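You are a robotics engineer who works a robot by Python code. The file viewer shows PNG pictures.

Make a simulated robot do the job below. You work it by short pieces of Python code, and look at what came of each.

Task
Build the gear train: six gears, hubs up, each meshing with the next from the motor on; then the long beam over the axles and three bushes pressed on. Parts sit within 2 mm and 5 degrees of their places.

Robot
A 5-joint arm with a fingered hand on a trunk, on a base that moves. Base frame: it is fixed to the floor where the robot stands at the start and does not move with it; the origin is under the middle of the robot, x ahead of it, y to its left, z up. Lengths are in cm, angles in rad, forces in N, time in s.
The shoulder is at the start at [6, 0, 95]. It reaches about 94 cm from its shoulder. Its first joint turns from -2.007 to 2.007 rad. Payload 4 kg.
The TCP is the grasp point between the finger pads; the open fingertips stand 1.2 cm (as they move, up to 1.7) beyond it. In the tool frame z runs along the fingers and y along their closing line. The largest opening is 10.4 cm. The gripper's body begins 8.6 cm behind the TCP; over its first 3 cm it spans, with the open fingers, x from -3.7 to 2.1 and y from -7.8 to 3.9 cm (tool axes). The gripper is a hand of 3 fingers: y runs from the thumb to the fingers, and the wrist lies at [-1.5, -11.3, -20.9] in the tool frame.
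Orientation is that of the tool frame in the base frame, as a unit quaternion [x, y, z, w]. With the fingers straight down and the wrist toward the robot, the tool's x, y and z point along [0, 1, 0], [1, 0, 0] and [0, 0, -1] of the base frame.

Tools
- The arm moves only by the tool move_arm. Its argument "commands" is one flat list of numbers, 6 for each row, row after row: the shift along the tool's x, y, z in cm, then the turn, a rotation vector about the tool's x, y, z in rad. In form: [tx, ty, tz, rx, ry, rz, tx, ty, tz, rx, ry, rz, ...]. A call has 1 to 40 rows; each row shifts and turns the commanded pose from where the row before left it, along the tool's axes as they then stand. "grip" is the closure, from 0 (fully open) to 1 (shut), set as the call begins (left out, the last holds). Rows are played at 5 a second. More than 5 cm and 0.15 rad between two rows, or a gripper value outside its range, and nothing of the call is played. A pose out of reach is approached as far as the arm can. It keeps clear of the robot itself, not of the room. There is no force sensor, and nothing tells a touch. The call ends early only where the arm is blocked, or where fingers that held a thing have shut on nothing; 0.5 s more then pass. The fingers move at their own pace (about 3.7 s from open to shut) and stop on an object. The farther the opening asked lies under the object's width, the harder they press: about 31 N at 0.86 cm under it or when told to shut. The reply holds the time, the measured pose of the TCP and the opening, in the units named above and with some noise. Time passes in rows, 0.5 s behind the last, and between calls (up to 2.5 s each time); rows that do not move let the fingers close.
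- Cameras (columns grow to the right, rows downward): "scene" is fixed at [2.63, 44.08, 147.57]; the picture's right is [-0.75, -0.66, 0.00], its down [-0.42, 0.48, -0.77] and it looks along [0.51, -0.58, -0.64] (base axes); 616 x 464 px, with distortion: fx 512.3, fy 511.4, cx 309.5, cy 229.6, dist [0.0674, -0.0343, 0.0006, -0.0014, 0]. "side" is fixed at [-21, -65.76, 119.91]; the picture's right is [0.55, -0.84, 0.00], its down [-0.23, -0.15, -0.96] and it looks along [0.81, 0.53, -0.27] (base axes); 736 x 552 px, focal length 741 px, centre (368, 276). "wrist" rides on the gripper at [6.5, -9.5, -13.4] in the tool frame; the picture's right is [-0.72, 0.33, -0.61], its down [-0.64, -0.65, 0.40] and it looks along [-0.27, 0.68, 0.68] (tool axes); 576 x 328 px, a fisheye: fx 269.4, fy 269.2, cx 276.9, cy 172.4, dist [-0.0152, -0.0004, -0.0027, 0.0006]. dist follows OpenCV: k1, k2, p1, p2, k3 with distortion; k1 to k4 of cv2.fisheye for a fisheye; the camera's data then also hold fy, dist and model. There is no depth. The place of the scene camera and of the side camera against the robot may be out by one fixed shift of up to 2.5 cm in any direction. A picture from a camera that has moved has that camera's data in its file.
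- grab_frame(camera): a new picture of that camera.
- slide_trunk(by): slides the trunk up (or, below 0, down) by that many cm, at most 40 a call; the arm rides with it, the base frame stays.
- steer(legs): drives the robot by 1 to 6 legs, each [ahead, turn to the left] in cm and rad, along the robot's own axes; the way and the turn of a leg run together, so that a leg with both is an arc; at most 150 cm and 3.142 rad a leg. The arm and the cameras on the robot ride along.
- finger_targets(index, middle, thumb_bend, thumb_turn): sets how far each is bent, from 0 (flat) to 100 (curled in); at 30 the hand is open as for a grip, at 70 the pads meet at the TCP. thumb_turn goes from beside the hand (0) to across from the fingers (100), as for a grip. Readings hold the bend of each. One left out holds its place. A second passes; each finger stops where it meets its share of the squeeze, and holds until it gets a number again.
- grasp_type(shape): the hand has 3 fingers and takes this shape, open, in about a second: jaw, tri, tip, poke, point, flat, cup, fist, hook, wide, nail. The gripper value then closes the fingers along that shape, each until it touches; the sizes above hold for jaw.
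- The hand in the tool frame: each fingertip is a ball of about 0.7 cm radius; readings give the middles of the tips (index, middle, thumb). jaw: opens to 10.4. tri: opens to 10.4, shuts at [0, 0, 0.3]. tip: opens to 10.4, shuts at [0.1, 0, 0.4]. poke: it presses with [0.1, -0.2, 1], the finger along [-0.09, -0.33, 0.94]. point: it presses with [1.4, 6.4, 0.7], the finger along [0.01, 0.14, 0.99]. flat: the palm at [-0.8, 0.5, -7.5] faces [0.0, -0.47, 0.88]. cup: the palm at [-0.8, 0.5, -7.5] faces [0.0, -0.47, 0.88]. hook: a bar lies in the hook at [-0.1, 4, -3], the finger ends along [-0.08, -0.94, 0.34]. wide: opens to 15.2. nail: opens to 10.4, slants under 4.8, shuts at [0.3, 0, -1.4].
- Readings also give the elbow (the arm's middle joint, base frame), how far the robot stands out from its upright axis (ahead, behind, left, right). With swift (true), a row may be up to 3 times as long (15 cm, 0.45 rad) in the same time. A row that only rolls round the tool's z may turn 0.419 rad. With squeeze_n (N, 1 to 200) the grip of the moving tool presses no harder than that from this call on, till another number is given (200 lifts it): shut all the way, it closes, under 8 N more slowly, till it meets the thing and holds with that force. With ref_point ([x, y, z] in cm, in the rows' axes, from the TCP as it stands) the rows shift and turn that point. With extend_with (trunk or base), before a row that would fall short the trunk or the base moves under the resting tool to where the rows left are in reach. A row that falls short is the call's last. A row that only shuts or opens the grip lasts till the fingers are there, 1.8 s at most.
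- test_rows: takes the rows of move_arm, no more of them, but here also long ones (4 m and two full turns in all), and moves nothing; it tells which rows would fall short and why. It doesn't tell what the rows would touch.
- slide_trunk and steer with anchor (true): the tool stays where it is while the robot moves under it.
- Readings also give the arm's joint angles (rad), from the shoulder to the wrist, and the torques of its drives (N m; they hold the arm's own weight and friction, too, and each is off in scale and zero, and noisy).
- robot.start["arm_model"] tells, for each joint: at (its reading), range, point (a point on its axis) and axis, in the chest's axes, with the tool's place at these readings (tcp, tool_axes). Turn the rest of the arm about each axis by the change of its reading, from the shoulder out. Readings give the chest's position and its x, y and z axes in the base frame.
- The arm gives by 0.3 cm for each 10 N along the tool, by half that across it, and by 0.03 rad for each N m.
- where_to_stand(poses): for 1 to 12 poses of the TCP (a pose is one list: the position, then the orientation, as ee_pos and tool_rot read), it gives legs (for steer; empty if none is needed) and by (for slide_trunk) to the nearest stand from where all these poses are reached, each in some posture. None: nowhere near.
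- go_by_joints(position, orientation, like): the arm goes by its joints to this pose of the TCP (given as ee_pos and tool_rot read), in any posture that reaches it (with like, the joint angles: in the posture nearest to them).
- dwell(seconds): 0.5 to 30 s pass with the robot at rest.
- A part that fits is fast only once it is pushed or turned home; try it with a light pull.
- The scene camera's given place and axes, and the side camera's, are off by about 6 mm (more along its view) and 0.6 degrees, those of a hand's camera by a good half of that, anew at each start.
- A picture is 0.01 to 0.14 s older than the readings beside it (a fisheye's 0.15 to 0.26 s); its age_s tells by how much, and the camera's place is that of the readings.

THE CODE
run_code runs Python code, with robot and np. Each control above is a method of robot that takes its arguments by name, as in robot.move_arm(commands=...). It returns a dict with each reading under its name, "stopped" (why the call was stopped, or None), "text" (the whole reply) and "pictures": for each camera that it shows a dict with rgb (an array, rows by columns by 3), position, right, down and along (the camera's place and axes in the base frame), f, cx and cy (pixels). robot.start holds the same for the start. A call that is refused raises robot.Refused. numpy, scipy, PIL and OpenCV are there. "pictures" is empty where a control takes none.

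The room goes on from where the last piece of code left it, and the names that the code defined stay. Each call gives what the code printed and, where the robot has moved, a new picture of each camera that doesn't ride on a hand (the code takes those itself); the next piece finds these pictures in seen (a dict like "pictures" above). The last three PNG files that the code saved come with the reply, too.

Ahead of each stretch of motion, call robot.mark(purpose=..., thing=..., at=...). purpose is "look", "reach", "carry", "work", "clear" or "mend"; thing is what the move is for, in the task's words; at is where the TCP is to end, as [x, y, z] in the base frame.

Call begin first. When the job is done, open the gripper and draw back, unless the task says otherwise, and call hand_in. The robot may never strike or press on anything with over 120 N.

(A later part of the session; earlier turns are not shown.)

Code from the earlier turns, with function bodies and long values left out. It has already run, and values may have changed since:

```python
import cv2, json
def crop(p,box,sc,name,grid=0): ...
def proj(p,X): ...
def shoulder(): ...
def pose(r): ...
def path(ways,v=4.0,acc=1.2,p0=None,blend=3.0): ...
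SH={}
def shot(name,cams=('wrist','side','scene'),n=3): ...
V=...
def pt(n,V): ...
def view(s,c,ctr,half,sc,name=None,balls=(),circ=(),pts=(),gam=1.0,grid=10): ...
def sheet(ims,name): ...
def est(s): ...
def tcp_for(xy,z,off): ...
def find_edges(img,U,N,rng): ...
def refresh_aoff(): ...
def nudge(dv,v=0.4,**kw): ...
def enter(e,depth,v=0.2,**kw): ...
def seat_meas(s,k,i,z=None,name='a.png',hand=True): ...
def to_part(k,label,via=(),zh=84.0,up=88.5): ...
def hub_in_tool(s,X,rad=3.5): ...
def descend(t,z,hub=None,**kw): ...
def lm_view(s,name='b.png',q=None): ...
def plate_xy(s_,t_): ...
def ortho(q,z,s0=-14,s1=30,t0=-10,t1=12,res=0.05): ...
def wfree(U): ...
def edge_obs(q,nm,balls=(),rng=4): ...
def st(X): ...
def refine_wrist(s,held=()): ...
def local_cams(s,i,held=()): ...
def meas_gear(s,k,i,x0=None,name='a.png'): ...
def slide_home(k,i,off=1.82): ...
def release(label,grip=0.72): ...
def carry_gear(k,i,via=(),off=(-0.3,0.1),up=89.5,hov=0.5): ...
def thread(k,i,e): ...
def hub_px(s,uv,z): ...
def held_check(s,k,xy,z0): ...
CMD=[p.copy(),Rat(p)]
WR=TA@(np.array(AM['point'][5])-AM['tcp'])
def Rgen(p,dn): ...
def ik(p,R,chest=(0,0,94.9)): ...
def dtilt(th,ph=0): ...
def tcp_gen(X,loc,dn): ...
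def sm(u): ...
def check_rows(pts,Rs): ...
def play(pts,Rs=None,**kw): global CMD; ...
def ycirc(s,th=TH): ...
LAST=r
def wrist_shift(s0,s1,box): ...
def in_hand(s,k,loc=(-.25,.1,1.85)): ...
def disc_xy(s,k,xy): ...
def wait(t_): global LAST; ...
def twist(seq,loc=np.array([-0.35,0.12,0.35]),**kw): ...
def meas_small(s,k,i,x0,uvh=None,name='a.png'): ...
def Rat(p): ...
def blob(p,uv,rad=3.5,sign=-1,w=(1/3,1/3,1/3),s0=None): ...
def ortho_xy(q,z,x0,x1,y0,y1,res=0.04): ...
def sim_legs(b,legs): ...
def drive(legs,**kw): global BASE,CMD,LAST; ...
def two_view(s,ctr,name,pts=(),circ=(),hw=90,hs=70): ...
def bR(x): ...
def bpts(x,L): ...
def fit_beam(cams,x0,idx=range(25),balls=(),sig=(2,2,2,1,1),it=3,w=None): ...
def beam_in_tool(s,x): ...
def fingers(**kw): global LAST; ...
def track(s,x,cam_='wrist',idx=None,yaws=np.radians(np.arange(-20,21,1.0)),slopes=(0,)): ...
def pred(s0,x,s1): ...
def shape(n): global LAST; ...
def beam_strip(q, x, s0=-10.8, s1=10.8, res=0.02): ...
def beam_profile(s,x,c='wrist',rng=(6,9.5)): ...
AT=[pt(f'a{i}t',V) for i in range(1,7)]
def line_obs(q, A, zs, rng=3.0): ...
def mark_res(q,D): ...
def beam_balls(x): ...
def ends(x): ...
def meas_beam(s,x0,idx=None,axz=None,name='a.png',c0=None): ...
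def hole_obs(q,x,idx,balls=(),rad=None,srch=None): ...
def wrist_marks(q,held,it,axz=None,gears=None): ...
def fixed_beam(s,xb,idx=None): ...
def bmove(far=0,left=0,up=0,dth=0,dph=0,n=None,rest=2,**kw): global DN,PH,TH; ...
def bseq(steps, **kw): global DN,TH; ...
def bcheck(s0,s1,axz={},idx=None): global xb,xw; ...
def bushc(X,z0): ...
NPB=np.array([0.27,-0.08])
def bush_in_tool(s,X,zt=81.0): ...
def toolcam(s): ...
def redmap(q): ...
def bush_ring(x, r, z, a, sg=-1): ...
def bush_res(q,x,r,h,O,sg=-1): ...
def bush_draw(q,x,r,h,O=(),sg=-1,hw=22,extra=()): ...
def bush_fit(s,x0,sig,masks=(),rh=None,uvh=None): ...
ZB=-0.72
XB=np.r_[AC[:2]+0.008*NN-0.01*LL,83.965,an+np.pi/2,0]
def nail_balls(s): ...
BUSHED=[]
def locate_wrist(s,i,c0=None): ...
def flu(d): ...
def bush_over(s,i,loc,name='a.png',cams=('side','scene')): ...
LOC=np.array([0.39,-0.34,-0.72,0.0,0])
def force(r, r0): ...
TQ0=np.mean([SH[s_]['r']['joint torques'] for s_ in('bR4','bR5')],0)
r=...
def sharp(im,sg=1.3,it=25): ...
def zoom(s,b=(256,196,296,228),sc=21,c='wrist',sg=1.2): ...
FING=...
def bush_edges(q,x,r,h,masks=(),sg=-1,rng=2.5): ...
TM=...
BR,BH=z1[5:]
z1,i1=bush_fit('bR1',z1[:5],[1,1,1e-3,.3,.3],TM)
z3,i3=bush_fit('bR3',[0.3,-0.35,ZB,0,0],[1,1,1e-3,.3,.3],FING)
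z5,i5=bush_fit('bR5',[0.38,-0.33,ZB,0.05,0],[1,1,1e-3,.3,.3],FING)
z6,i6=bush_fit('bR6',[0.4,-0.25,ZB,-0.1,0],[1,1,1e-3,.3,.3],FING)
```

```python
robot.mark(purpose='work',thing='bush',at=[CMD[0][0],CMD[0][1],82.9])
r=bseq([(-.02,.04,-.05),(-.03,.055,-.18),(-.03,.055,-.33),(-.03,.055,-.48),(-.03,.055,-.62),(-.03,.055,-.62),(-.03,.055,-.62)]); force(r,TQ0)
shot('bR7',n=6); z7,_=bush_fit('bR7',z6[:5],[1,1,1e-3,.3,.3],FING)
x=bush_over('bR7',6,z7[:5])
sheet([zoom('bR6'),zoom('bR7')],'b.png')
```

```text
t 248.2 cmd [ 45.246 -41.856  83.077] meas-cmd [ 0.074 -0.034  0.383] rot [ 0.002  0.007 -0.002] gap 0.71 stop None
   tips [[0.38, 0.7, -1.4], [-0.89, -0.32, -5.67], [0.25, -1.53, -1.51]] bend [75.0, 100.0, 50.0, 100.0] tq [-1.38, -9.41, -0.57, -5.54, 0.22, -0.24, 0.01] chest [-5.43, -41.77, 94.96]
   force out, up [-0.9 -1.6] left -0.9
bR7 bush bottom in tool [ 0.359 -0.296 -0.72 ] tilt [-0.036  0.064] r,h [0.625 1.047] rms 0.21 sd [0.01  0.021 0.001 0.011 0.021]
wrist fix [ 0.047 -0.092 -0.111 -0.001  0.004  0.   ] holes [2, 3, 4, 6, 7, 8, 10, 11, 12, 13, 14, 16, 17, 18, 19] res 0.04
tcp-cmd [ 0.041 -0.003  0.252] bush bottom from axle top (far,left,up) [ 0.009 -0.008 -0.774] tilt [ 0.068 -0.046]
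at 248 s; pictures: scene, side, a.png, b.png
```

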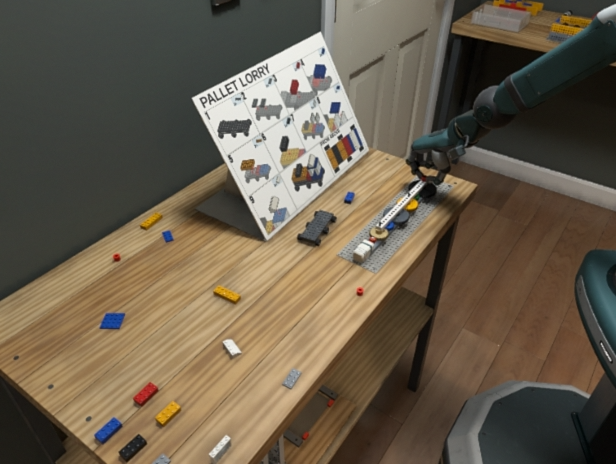

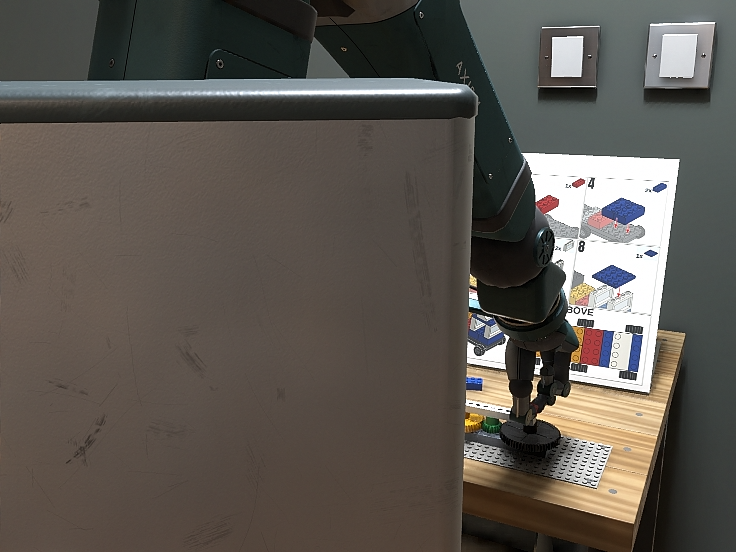

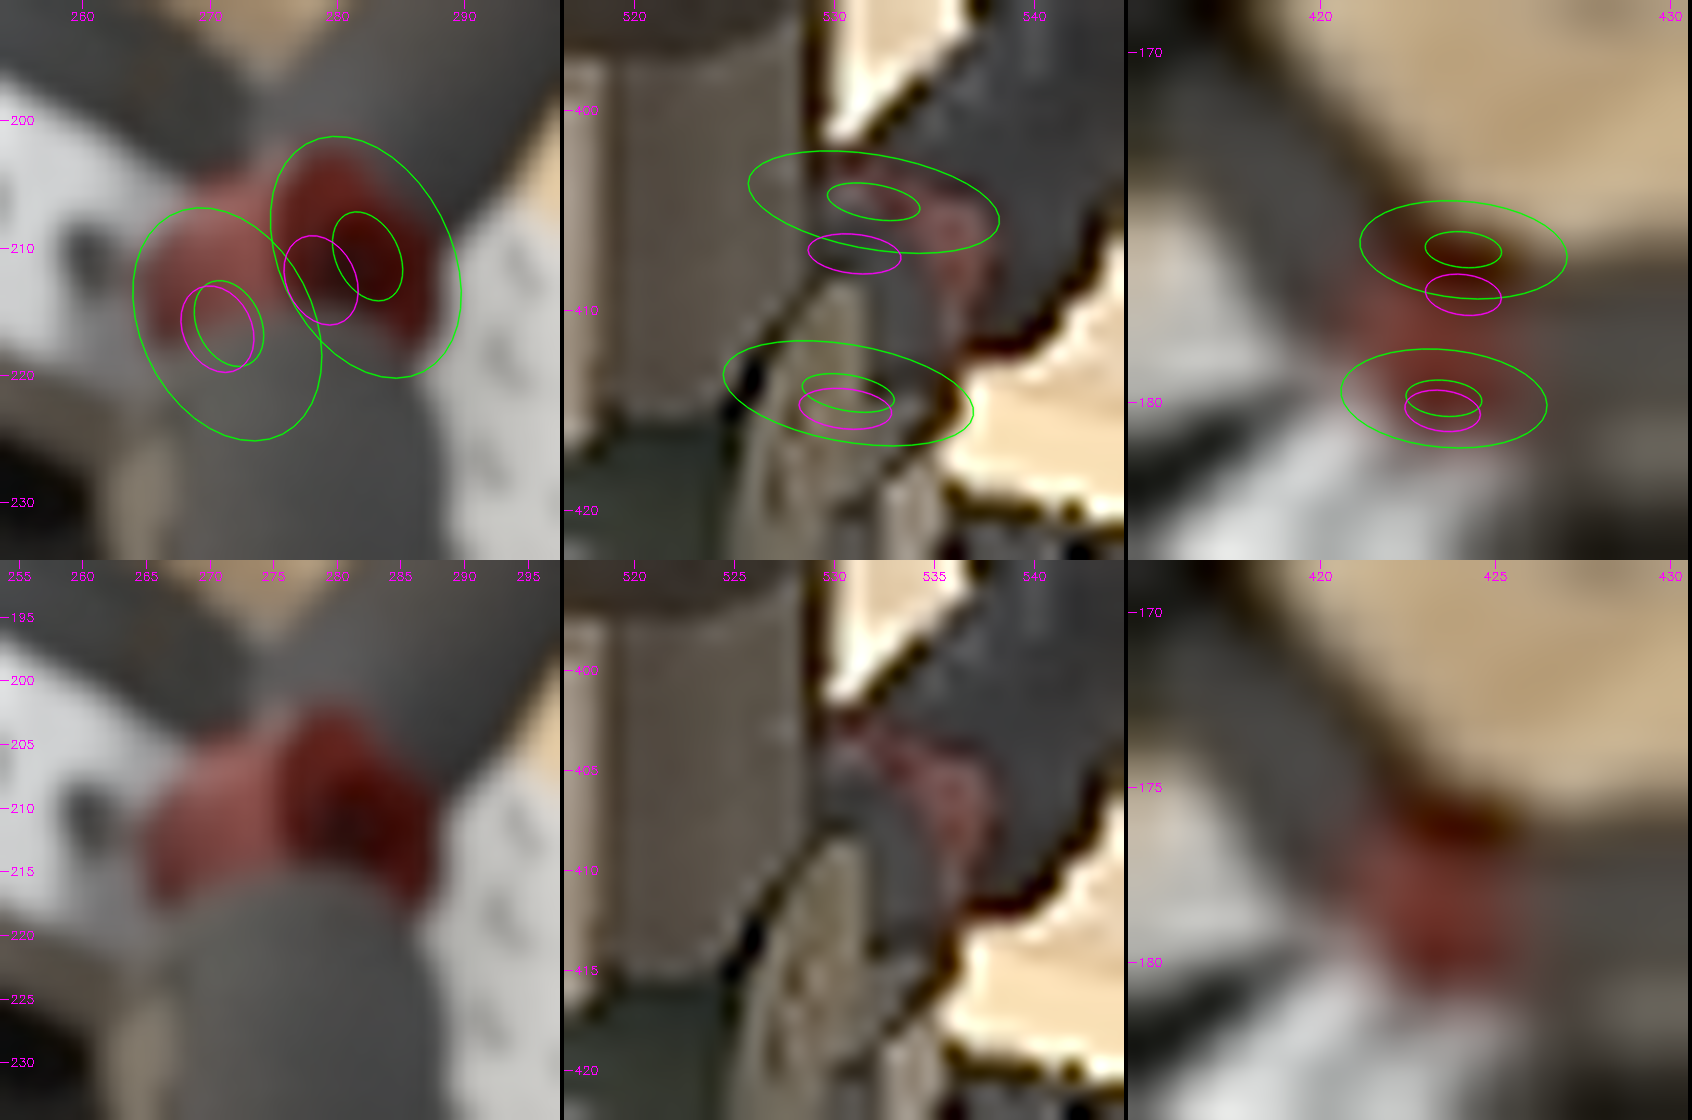

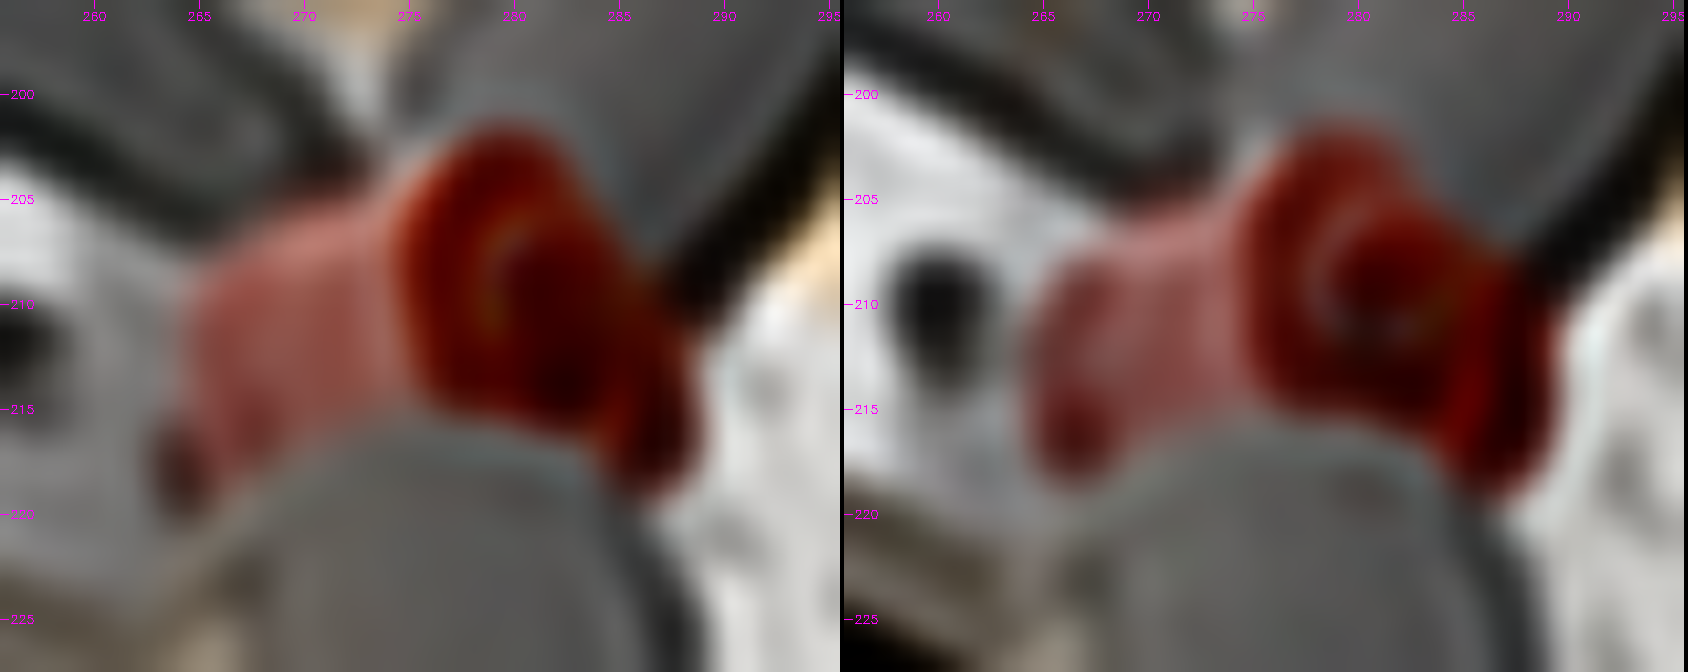

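```python
def force(r,r0):
    p,R=pose(r); P=p+R@np.array([0.3,-0.3,-1.4]); S_=np.r_[shoulder(),r['chest position'][2]]; e=(P-S_)*[1,1,0]; e/=np.linalg.norm(e)
    J=[S_,np.array(r['elbow']),p+R@WR]; M=np.array([[(j[2]-P[2])/100,(P-j)@e/100] for j in J]); d=(np.array(r['joint torques'])-np.array(r0))[[1,3,5]]; w=1/np.array([.35,.22,.06])
    F=np.linalg.lstsq(M*w[:,None],d*w,rcond=None)[0]; print('   force on hand out, up',F.round(1),'left',round((r['joint torques'][0]-r0[0])/((P-S_)@e/100),1)); return F
r=bseq([(-.01,.01,-.15),(-.01,.01,-.3),(-.01,.01,-.45),(-.01,.01,-.45),(-.01,.01,-.45)],squeeze_n=7.5); force(r,TQ0)
shot('bR8',n=6); z8,_=bush_fit('bR8',z7[:5],[1,1,1e-3,.3,.3],FING)
x=bush_over('bR8',6,z8[:5])
sheet([zoom('bR7'),zoom('bR8')],'b.png')
```

```text
t 249.3 cmd [ 45.235 -41.847  82.627] meas-cmd [ 0.085 -0.073  0.503] rot [0.002 0.004 0.   ] gap 0.69 stop None
   tips [[0.38, 0.7, -1.4], [-0.81, -0.29, -5.81], [0.25, -1.53, -1.51]] bend [75.0, 100.0, 50.0, 100.0] tq [-1.79, -6.52, -0.54, -2.61, 0.18, 0.81, 0.0] chest [-5.44, -41.78, 94.97]
   force on hand out, up [3.  7.2] left -1.8
bR8 bush bottom in tool [ 0.282 -0.221 -0.72 ] tilt [0.02  0.019] r,h [0.625 1.047] rms 0.22 sd [0.01  0.022 0.001 0.011 0.022]
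wrist fix [ 0.019 -0.037 -0.071 -0.002  0.004  0.001] holes [2, 3, 4, 6, 7, 8, 10, 11, 12, 13, 14, 16, 17, 18, 19] res 0.04
tcp-cmd [ 0.069 -0.004  0.507] bush bottom from axle top (far,left,up) [ 0.083 -0.091 -0.971] tilt [0.027 0.013]
at 249 s; pictures: scene, side, a.png, b.png
```

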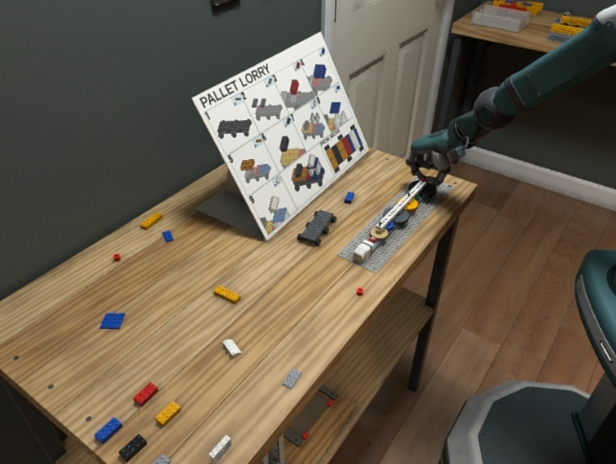

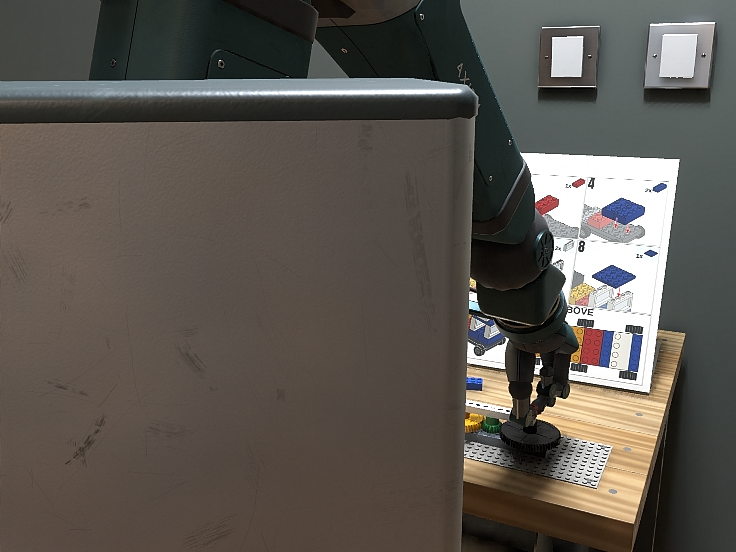

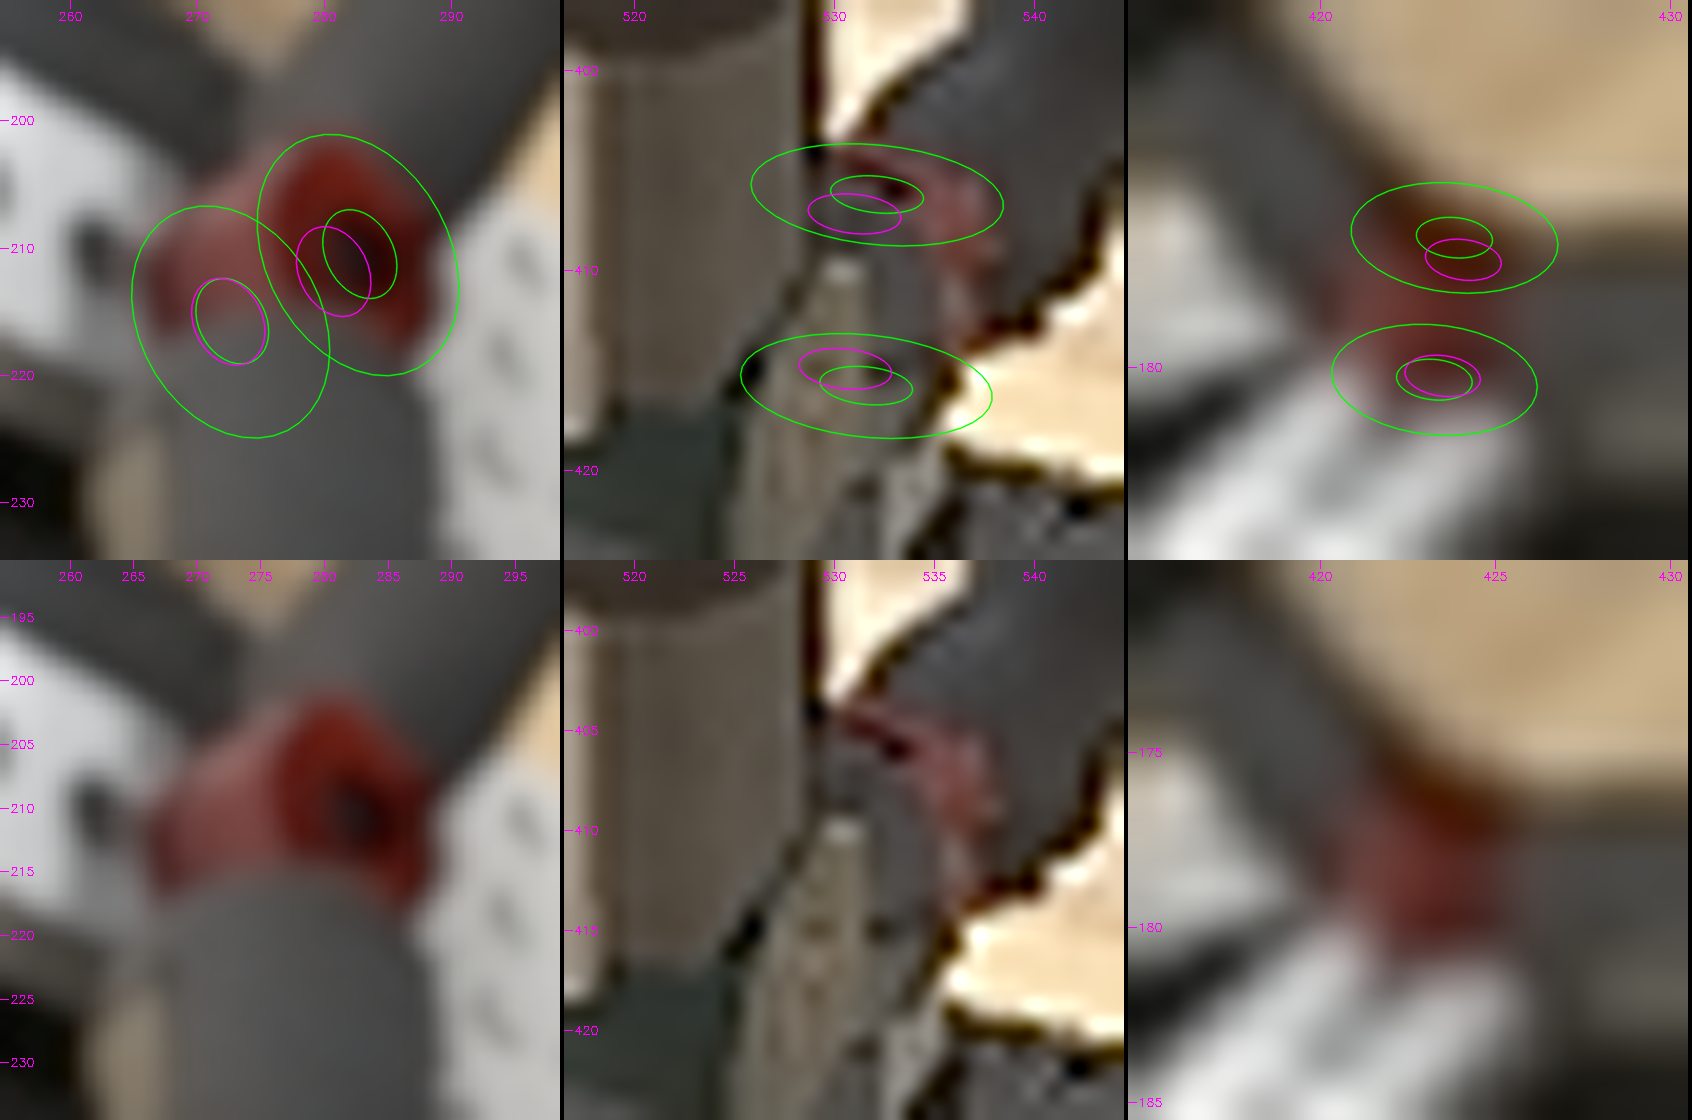

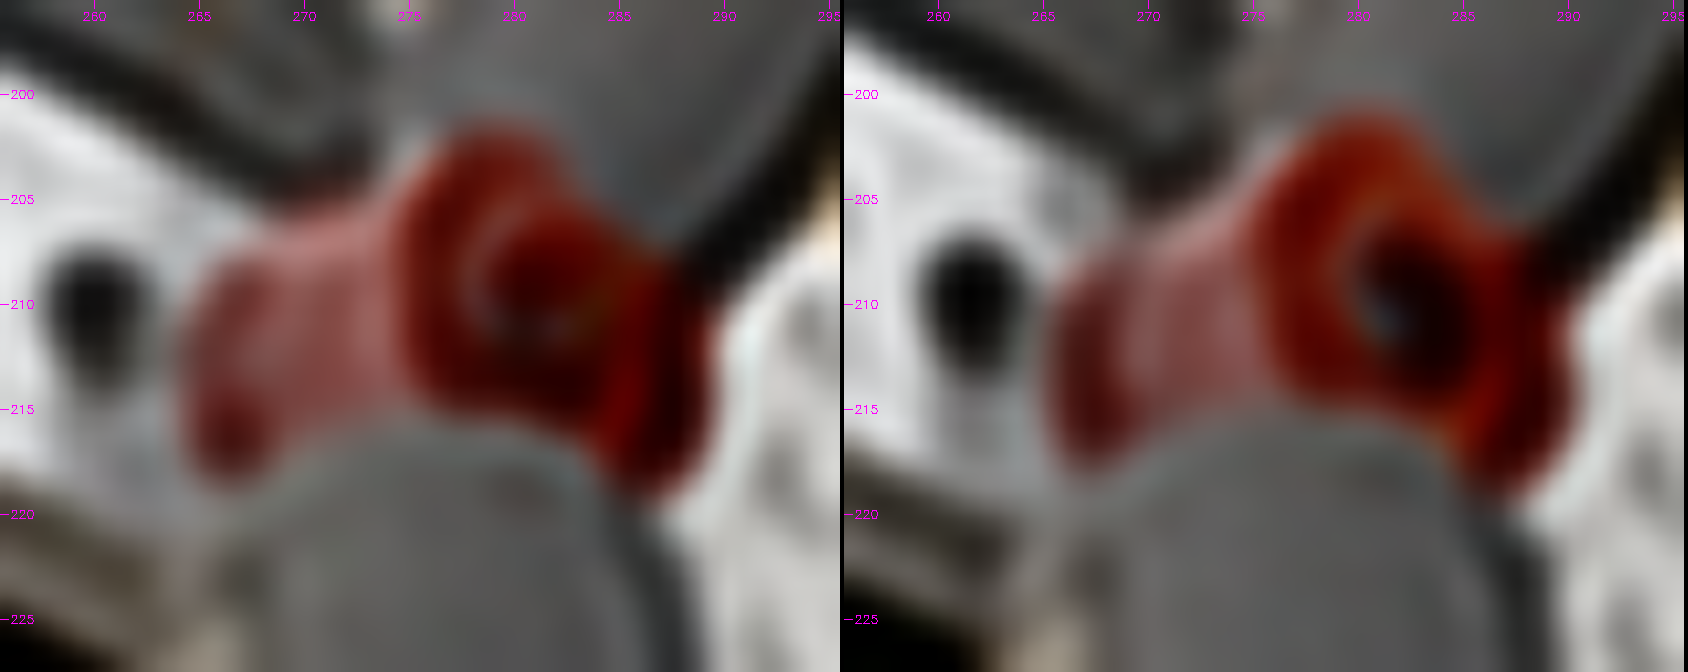

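```python
def bush_on(s,i,loc0,masks=None,name='a.png'):
    # height of a bush that is on its axle: slide the fitted bush along its line of sight to the axle
    z,im=bush_fit(s,loc0,[1,1,1e-3,.3,.3],FING if masks is None else masks); q,p,R=locate_wrist(s,i); A=pt(f'a{i}t',V); u=R@np.r_[z[3:5],-1]; u/=np.linalg.norm(u)
    M=p+R@z[:3]+u*BH/2; d=M-q['position']; k=((A-M)[:2]@d[:2])/(d[:2]@d[:2]); M=M+k*d
    print('bush on a%d: middle %.3f over the beam, off line %s, tilt %s; tcp-cmd %s'%(i,M[2]-XB[2],(M-A)[:2].round(3),u[:2].round(3),flu(p-SH[s]['cmd'][0]))); return z,im
_,ia=bush_on('bR8',6,z8[:5])
r=bseq([(0,0,.2),(0,0,.4),(0,0,.55),(0,0,.66),(0,0,.66),(0,0,.66)]); force(r,TQ0)
shot('bR9',n=6); z9,ib=bush_on('bR9',6,z8[:5])
sheet([zoom('bR8'),zoom('bR9')],'b.png'); sheet([ia,ib],'a.png')
```

```text
bR8 bush bottom in tool [ 0.282 -0.22  -0.72 ] tilt [0.02  0.019] r,h [0.625 1.047] rms 0.22 sd [0.01  0.022 0.001 0.011 0.022]
wrist fix [ 0.019 -0.037 -0.071 -0.002  0.004  0.001] holes [2, 3, 4, 6, 7, 8, 10, 11, 12, 13, 14, 16, 17, 18, 19] res 0.04
bush on a6: middle 0.556 over the beam, off line [0.005 0.006], tilt [0.027 0.013]; tcp-cmd [ 0.069 -0.004  0.507]
t 250.7 cmd [ 45.235 -41.847  83.287] meas-cmd [ 0.055 -0.093  0.283] rot [ 0.     0.008 -0.003] gap 0.55 stop None
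   tips [[0.37, 0.72, -1.35], [-0.81, -0.29, -5.81], [0.27, -1.46, -1.53]] bend [75.0, 100.0, 50.0, 100.0] tq [-1.32, -10.69, -0.65, -6.0, 0.2, -0.14, 0.06] chest [-5.38, -41.78, 94.96]
   force on hand out, up [ 3.3 -2. ] left -0.7
bR9 bush bottom in tool [ 0.386 -0.333 -0.72 ] tilt [0.009 0.036] r,h [0.625 1.047] rms 0.36 sd [0.01  0.021 0.001 0.011 0.022]
wrist fix [ 0.002 -0.08   0.024 -0.002  0.004  0.001] holes [2, 3, 4, 6, 7, 8, 10, 11, 12, 13, 14, 16, 17, 18, 19] res 0.02
bush on a6: middle 0.540 over the beam, off line [0.008 0.01 ], tilt [0.045 0.001]; tcp-cmd [-0.003  0.032  0.065]
at 251 s; pictures: scene, side, b.png, a.png
```

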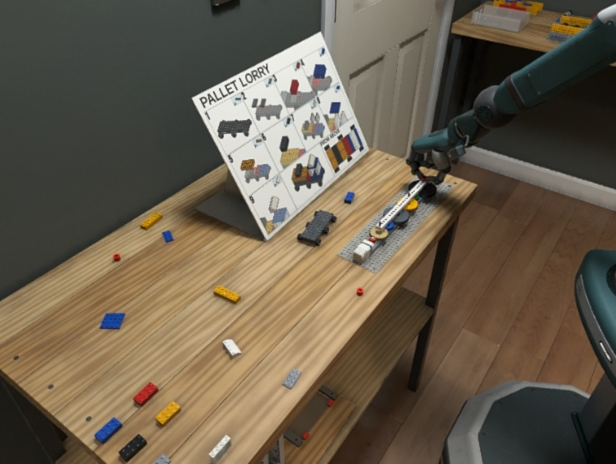

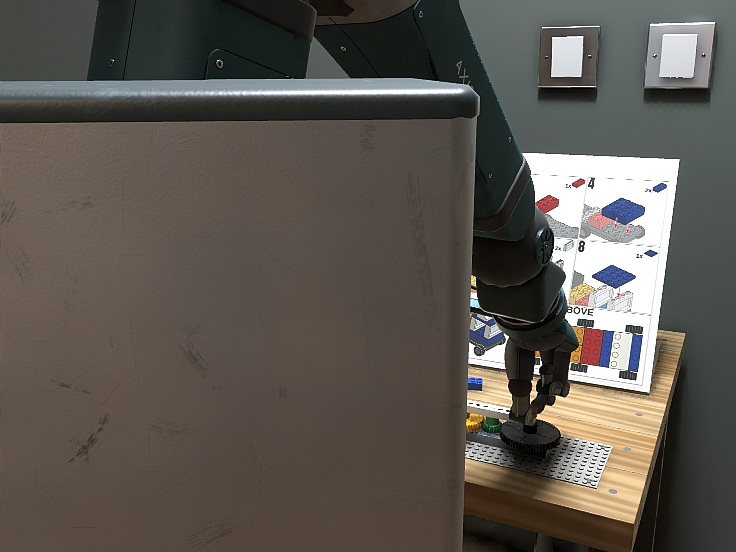

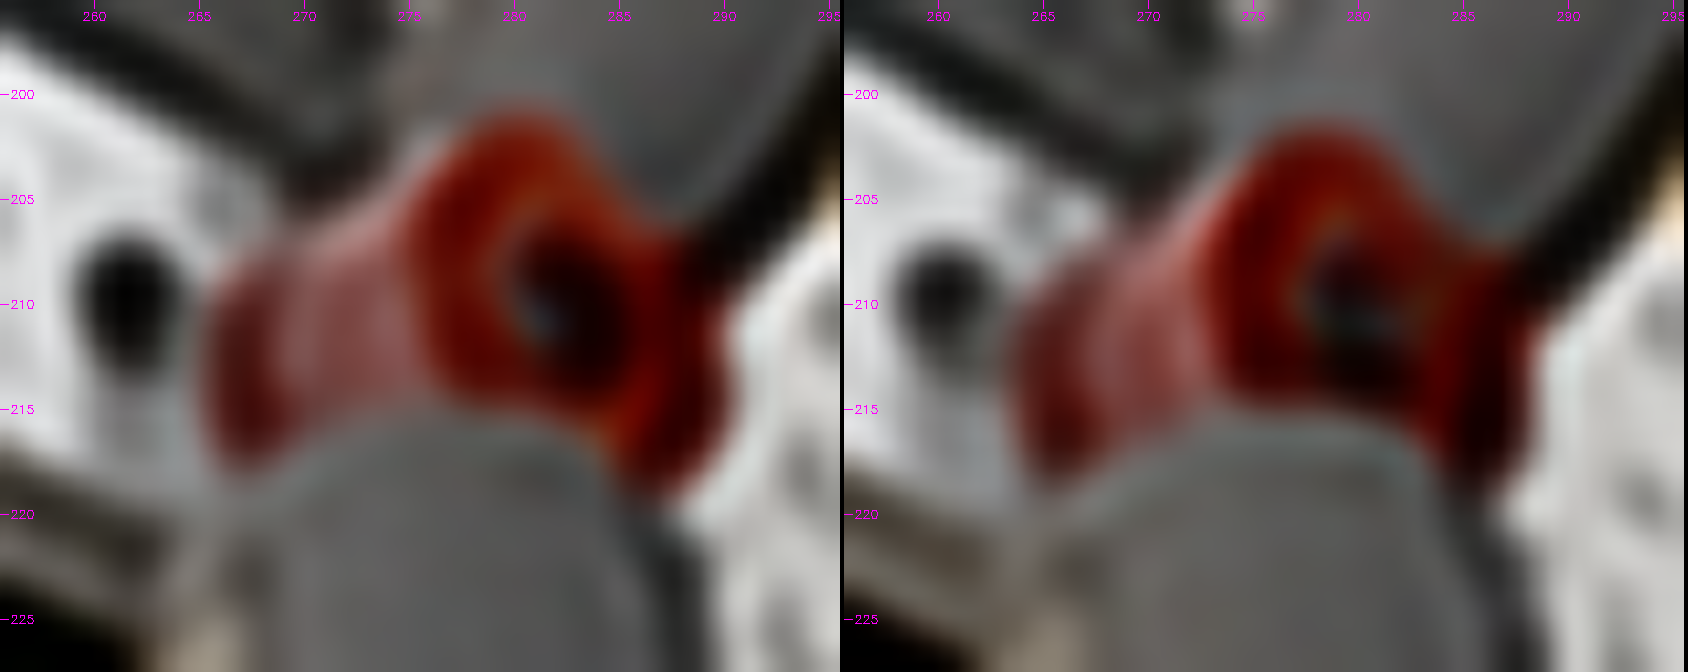

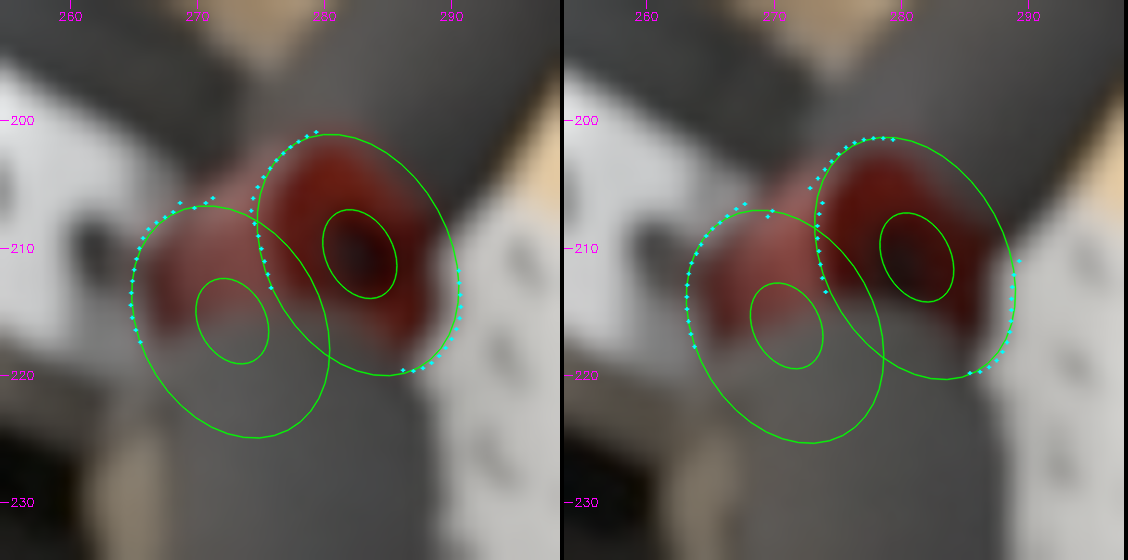

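```python
r=bseq([(.03,0,.12),(.04,0,.25),(.04,0,.25),(.04,0,.25)]); force(r,TQ0)
shot('bR10',n=6); z10,ib=bush_on('bR10',6,z9[:5])
sheet([zoom('bR9'),zoom('bR10')],'b.png')
```

```text
t 251.6 cmd [ 45.275 -41.843  83.537] meas-cmd [ 0.205  0.073 -0.047] rot [0.    0.008 0.   ] gap 0.55 stop None
   tips [[0.57, 0.67, -1.27], [-0.91, -0.21, -5.92], [0.22, -1.51, -1.55]] bend [75.0, 100.0, 50.0, 100.0] tq [-1.37, -12.85, -0.52, -7.88, 0.15, -1.03, 0.09] chest [-5.39, -41.79, 94.96]
   force on hand out, up [ 1.  -5.5] left -0.8
bR10 bush bottom in tool [ 0.41  -0.527 -0.72 ] tilt [0.024 0.082] r,h [0.625 1.047] rms 0.34 sd [0.011 0.02  0.001 0.012 0.024]
wrist fix [ 0.055 -0.157 -0.087 -0.001  0.004 -0.   ] holes [2, 3, 4, 6, 7, 8, 10, 11, 12, 13, 14, 16, 17, 18, 19] res 0.06
bush on a6: middle 0.539 over the beam, off line [0.008 0.009], tilt [0.092 0.01 ]; tcp-cmd [ 0.037  0.046 -0.056]
at 252 s; pictures: scene, side, b.png
```

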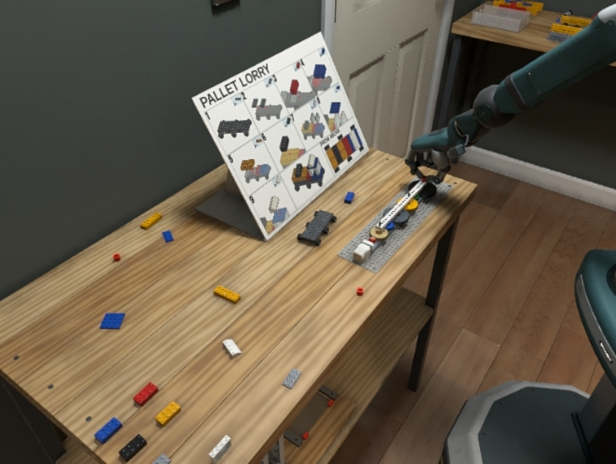

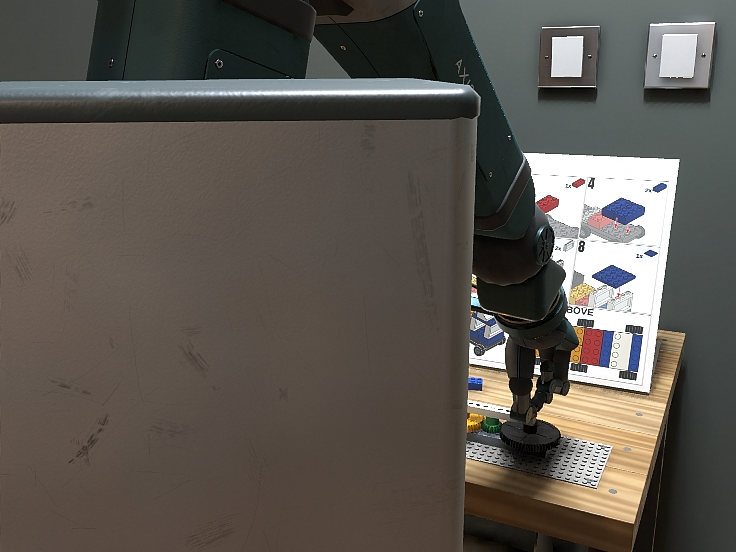

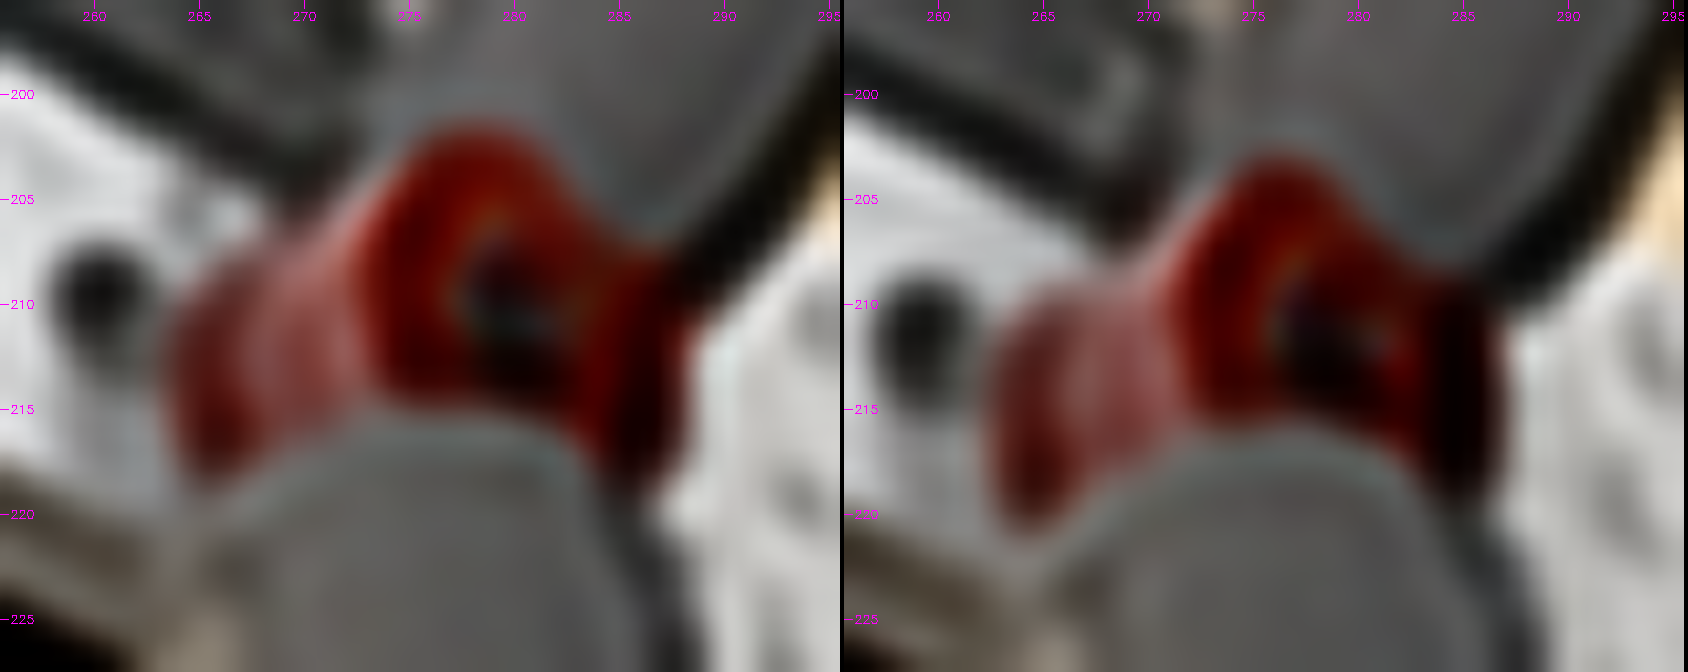

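```python
def let_go(top=86.0):
    p=CMD[0].copy(); robot.mark(purpose='clear',thing='bush',at=[p[0],p[1],top])
    return play([p+[0,0,z] for z in(-0.15,-0.15,-0.1,0.1,0.6,1.4)]+[np.r_[p[:2],top]],grip=0.75,squeeze_n=5)
r=let_go()
BUSHED.append(6)
X=pt('bushM',V); g=tcp_for(X,81.3,NPB+[-0.03,0.05])
robot.mark(purpose='reach',thing='bush',at=[g[0],g[1],79.2])
pts=path([[44.8,-39.5,87.6],[39,-16,87],g+[0,0,2.5],g],3.2,0.7,blend=2.5); pts+=[pts[-1]]*2
r=play(pts)
shot('bM0',n=6); t=bush_in_tool('bM0',X); p_,R_=est('bM0'); print('by readings',R_.T@(X-p_))
sheet([view('bM0','side',AT[5]+[0,.5,-.7],(26,20),20,gam=0.7,circ=bushc(AT[5],83.965)),view('bM0','side',AT[5]+[0,0,-.7],(18,20),20,gam=0.7)],'a.png')
two_view('bM0',X,'b.png',hw=50,hs=25)
```

```text
t 253.5 cmd [ 45.275 -41.843  86.   ] meas-cmd [ 0.045 -0.117  0.17 ] rot [ 0.     0.008 -0.003] gap 2.76 stop None
   tips [[0.27, 2.12, -1.41], [-0.95, -0.31, -4.81], [0.25, -2.03, -1.54]] bend [71.0, 93.0, 50.0, 100.0] tq [-1.05, -9.29, -0.56, -6.93, 0.19, -0.63, 0.04] chest [-5.41, -41.77, 94.96]
t 257.2 cmd [37.161 -8.655 81.3  ] meas-cmd [-0.051  0.125  0.19 ] rot [-0.002  0.01  -0.005] gap 2.76 stop None
   tips [[0.27, 2.12, -1.41], [-0.95, -0.31, -4.81], [0.25, -2.03, -1.54]] bend [71.0, 93.0, 50.0, 100.0] tq [-1.29, -12.16, -0.54, -6.42, 0.16, -0.52, 0.06] chest [-5.42, -41.76, 94.96]
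bush top in tool [ 0.199 -0.016  0.436] px [264.495 218.969] zc 81.43609821035436
by readings [ 0.125 -0.028  0.408]
at 257 s; pictures: scene, side, a.png, b.png
```

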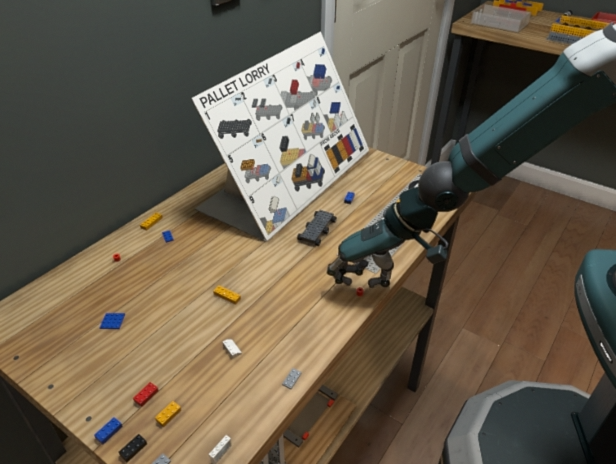

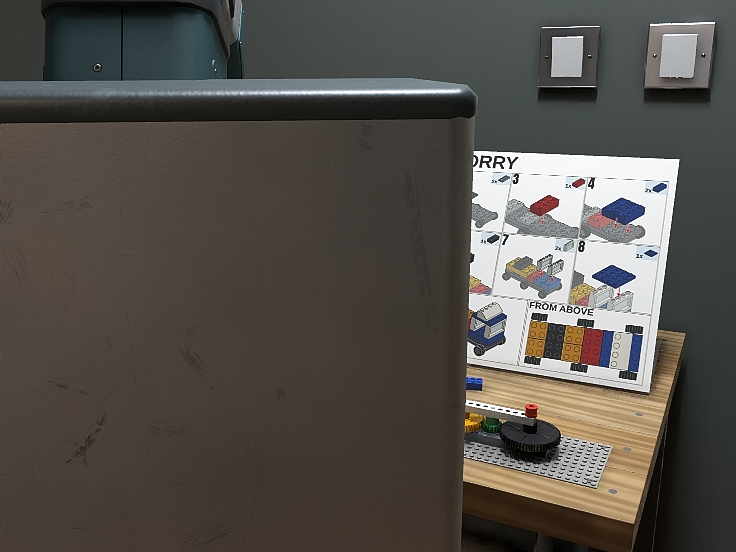

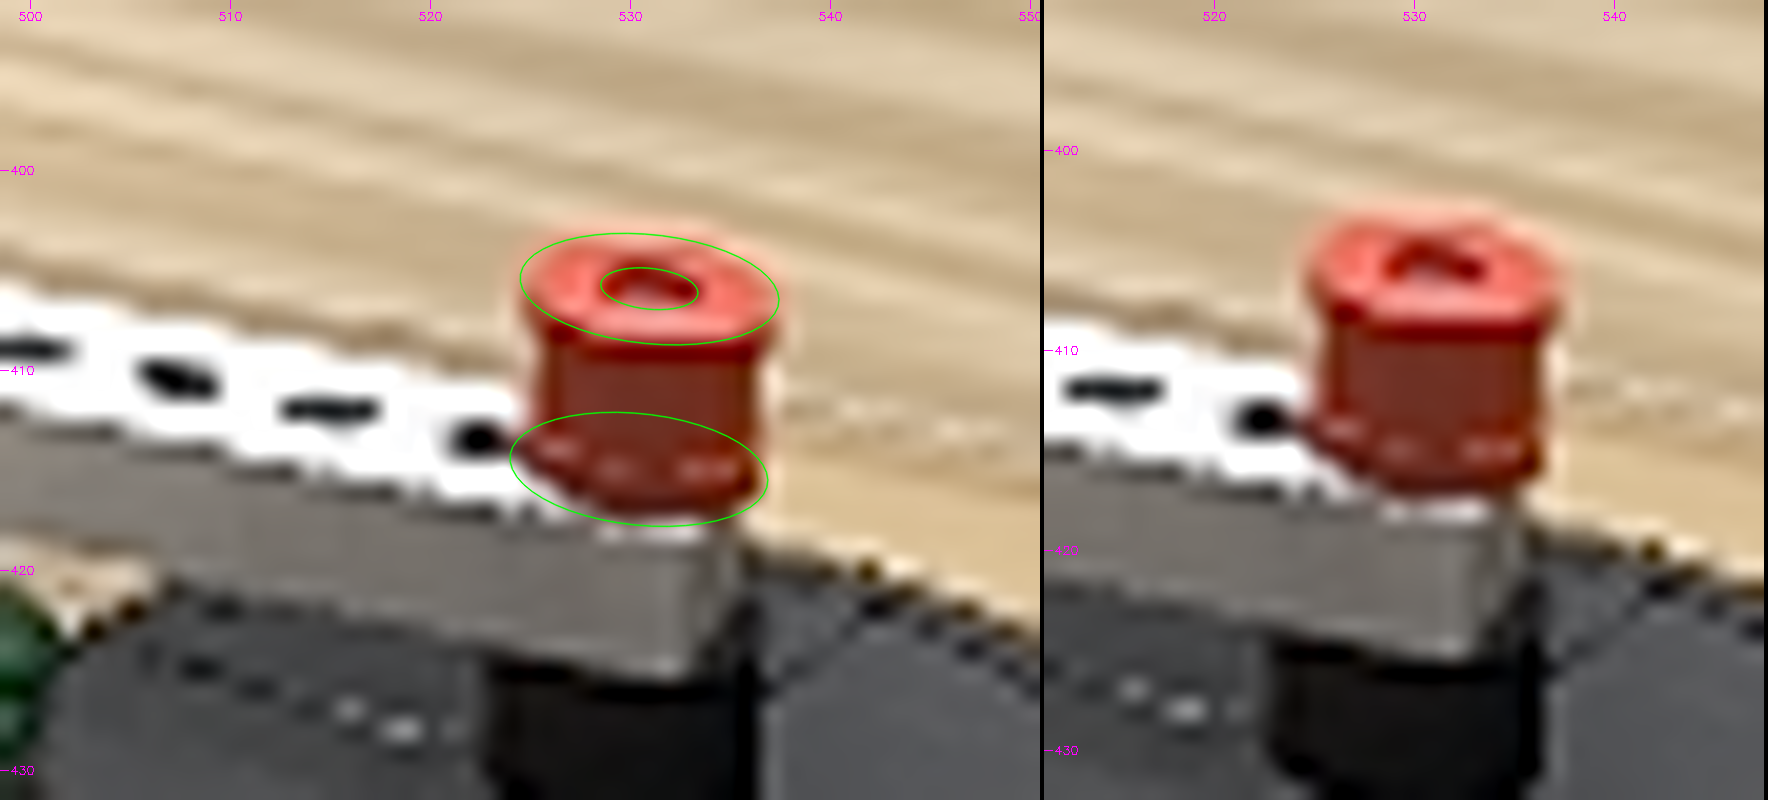

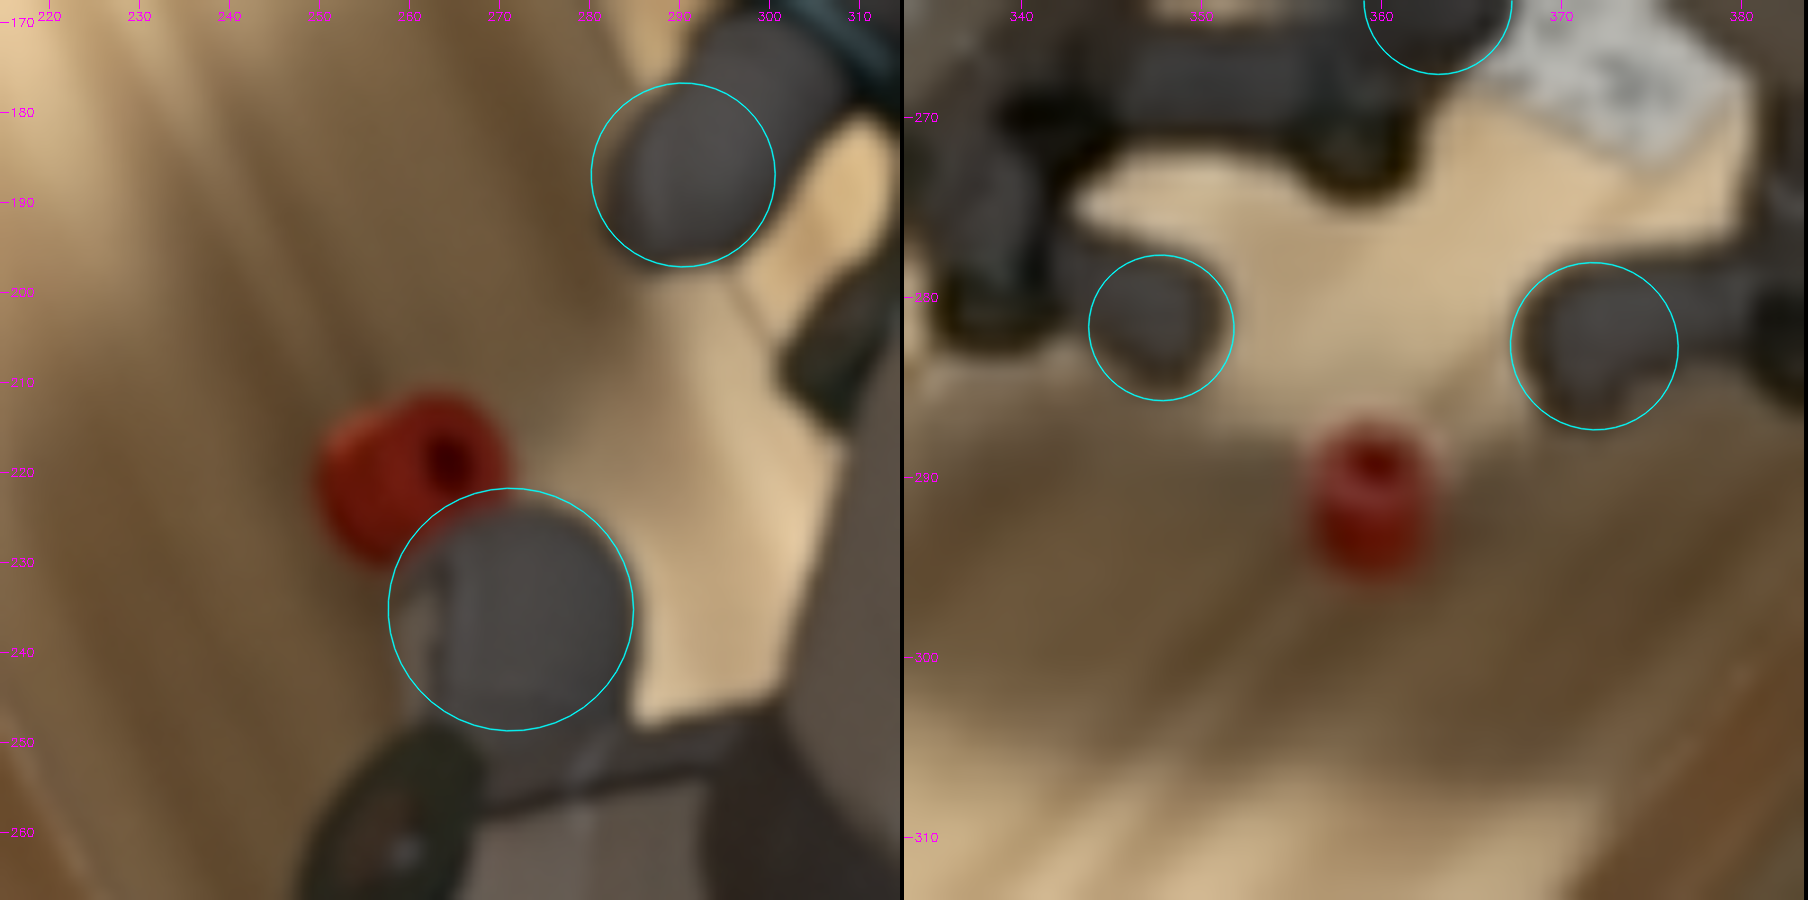

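```python
NPB=np.array([0.24,-0.13])
def bush_down(t,z,s,X):
    dv=CMD[1]@np.r_[t[:2]-NPB,0]; g=CMD[0]+dv; g[2]=z; r0=LAST['joint torques']
    pts=path([g+[0,0,1.3],g],0.6,0.25,blend=0.3); r=play(pts+[pts[-1]]*2); F=force(r,r0)
    shot(s,n=4); t1=bush_in_tool(s,X); return t1,r['joint torques'][5]
t1,tq=bush_down(t,79.12,'bM1',X)
two_view('bM1',X,'b.png',hw=50,hs=25)
```

```text
t 258.9 cmd [37.277 -8.621 79.12 ] meas-cmd [0.033 0.171 0.24 ] rot [-0.004  0.009 -0.004] gap 2.79 stop None
   tips [[0.21, 2.05, -1.38], [-0.95, -0.31, -4.81], [0.25, -2.03, -1.54]] bend [71.0, 93.0, 50.0, 100.0] tq [-1.03, -12.34, -0.51, -5.67, 0.17, -0.52, 0.03] chest [-5.42, -41.77, 94.96]
   force on hand out, up [0.3 0.2] left 0.5
bush top in tool [ 0.24  -0.091 -1.649] px [282.877 210.299] zc 79.35072545927206
at 259 s; pictures: scene, side, b.png
```

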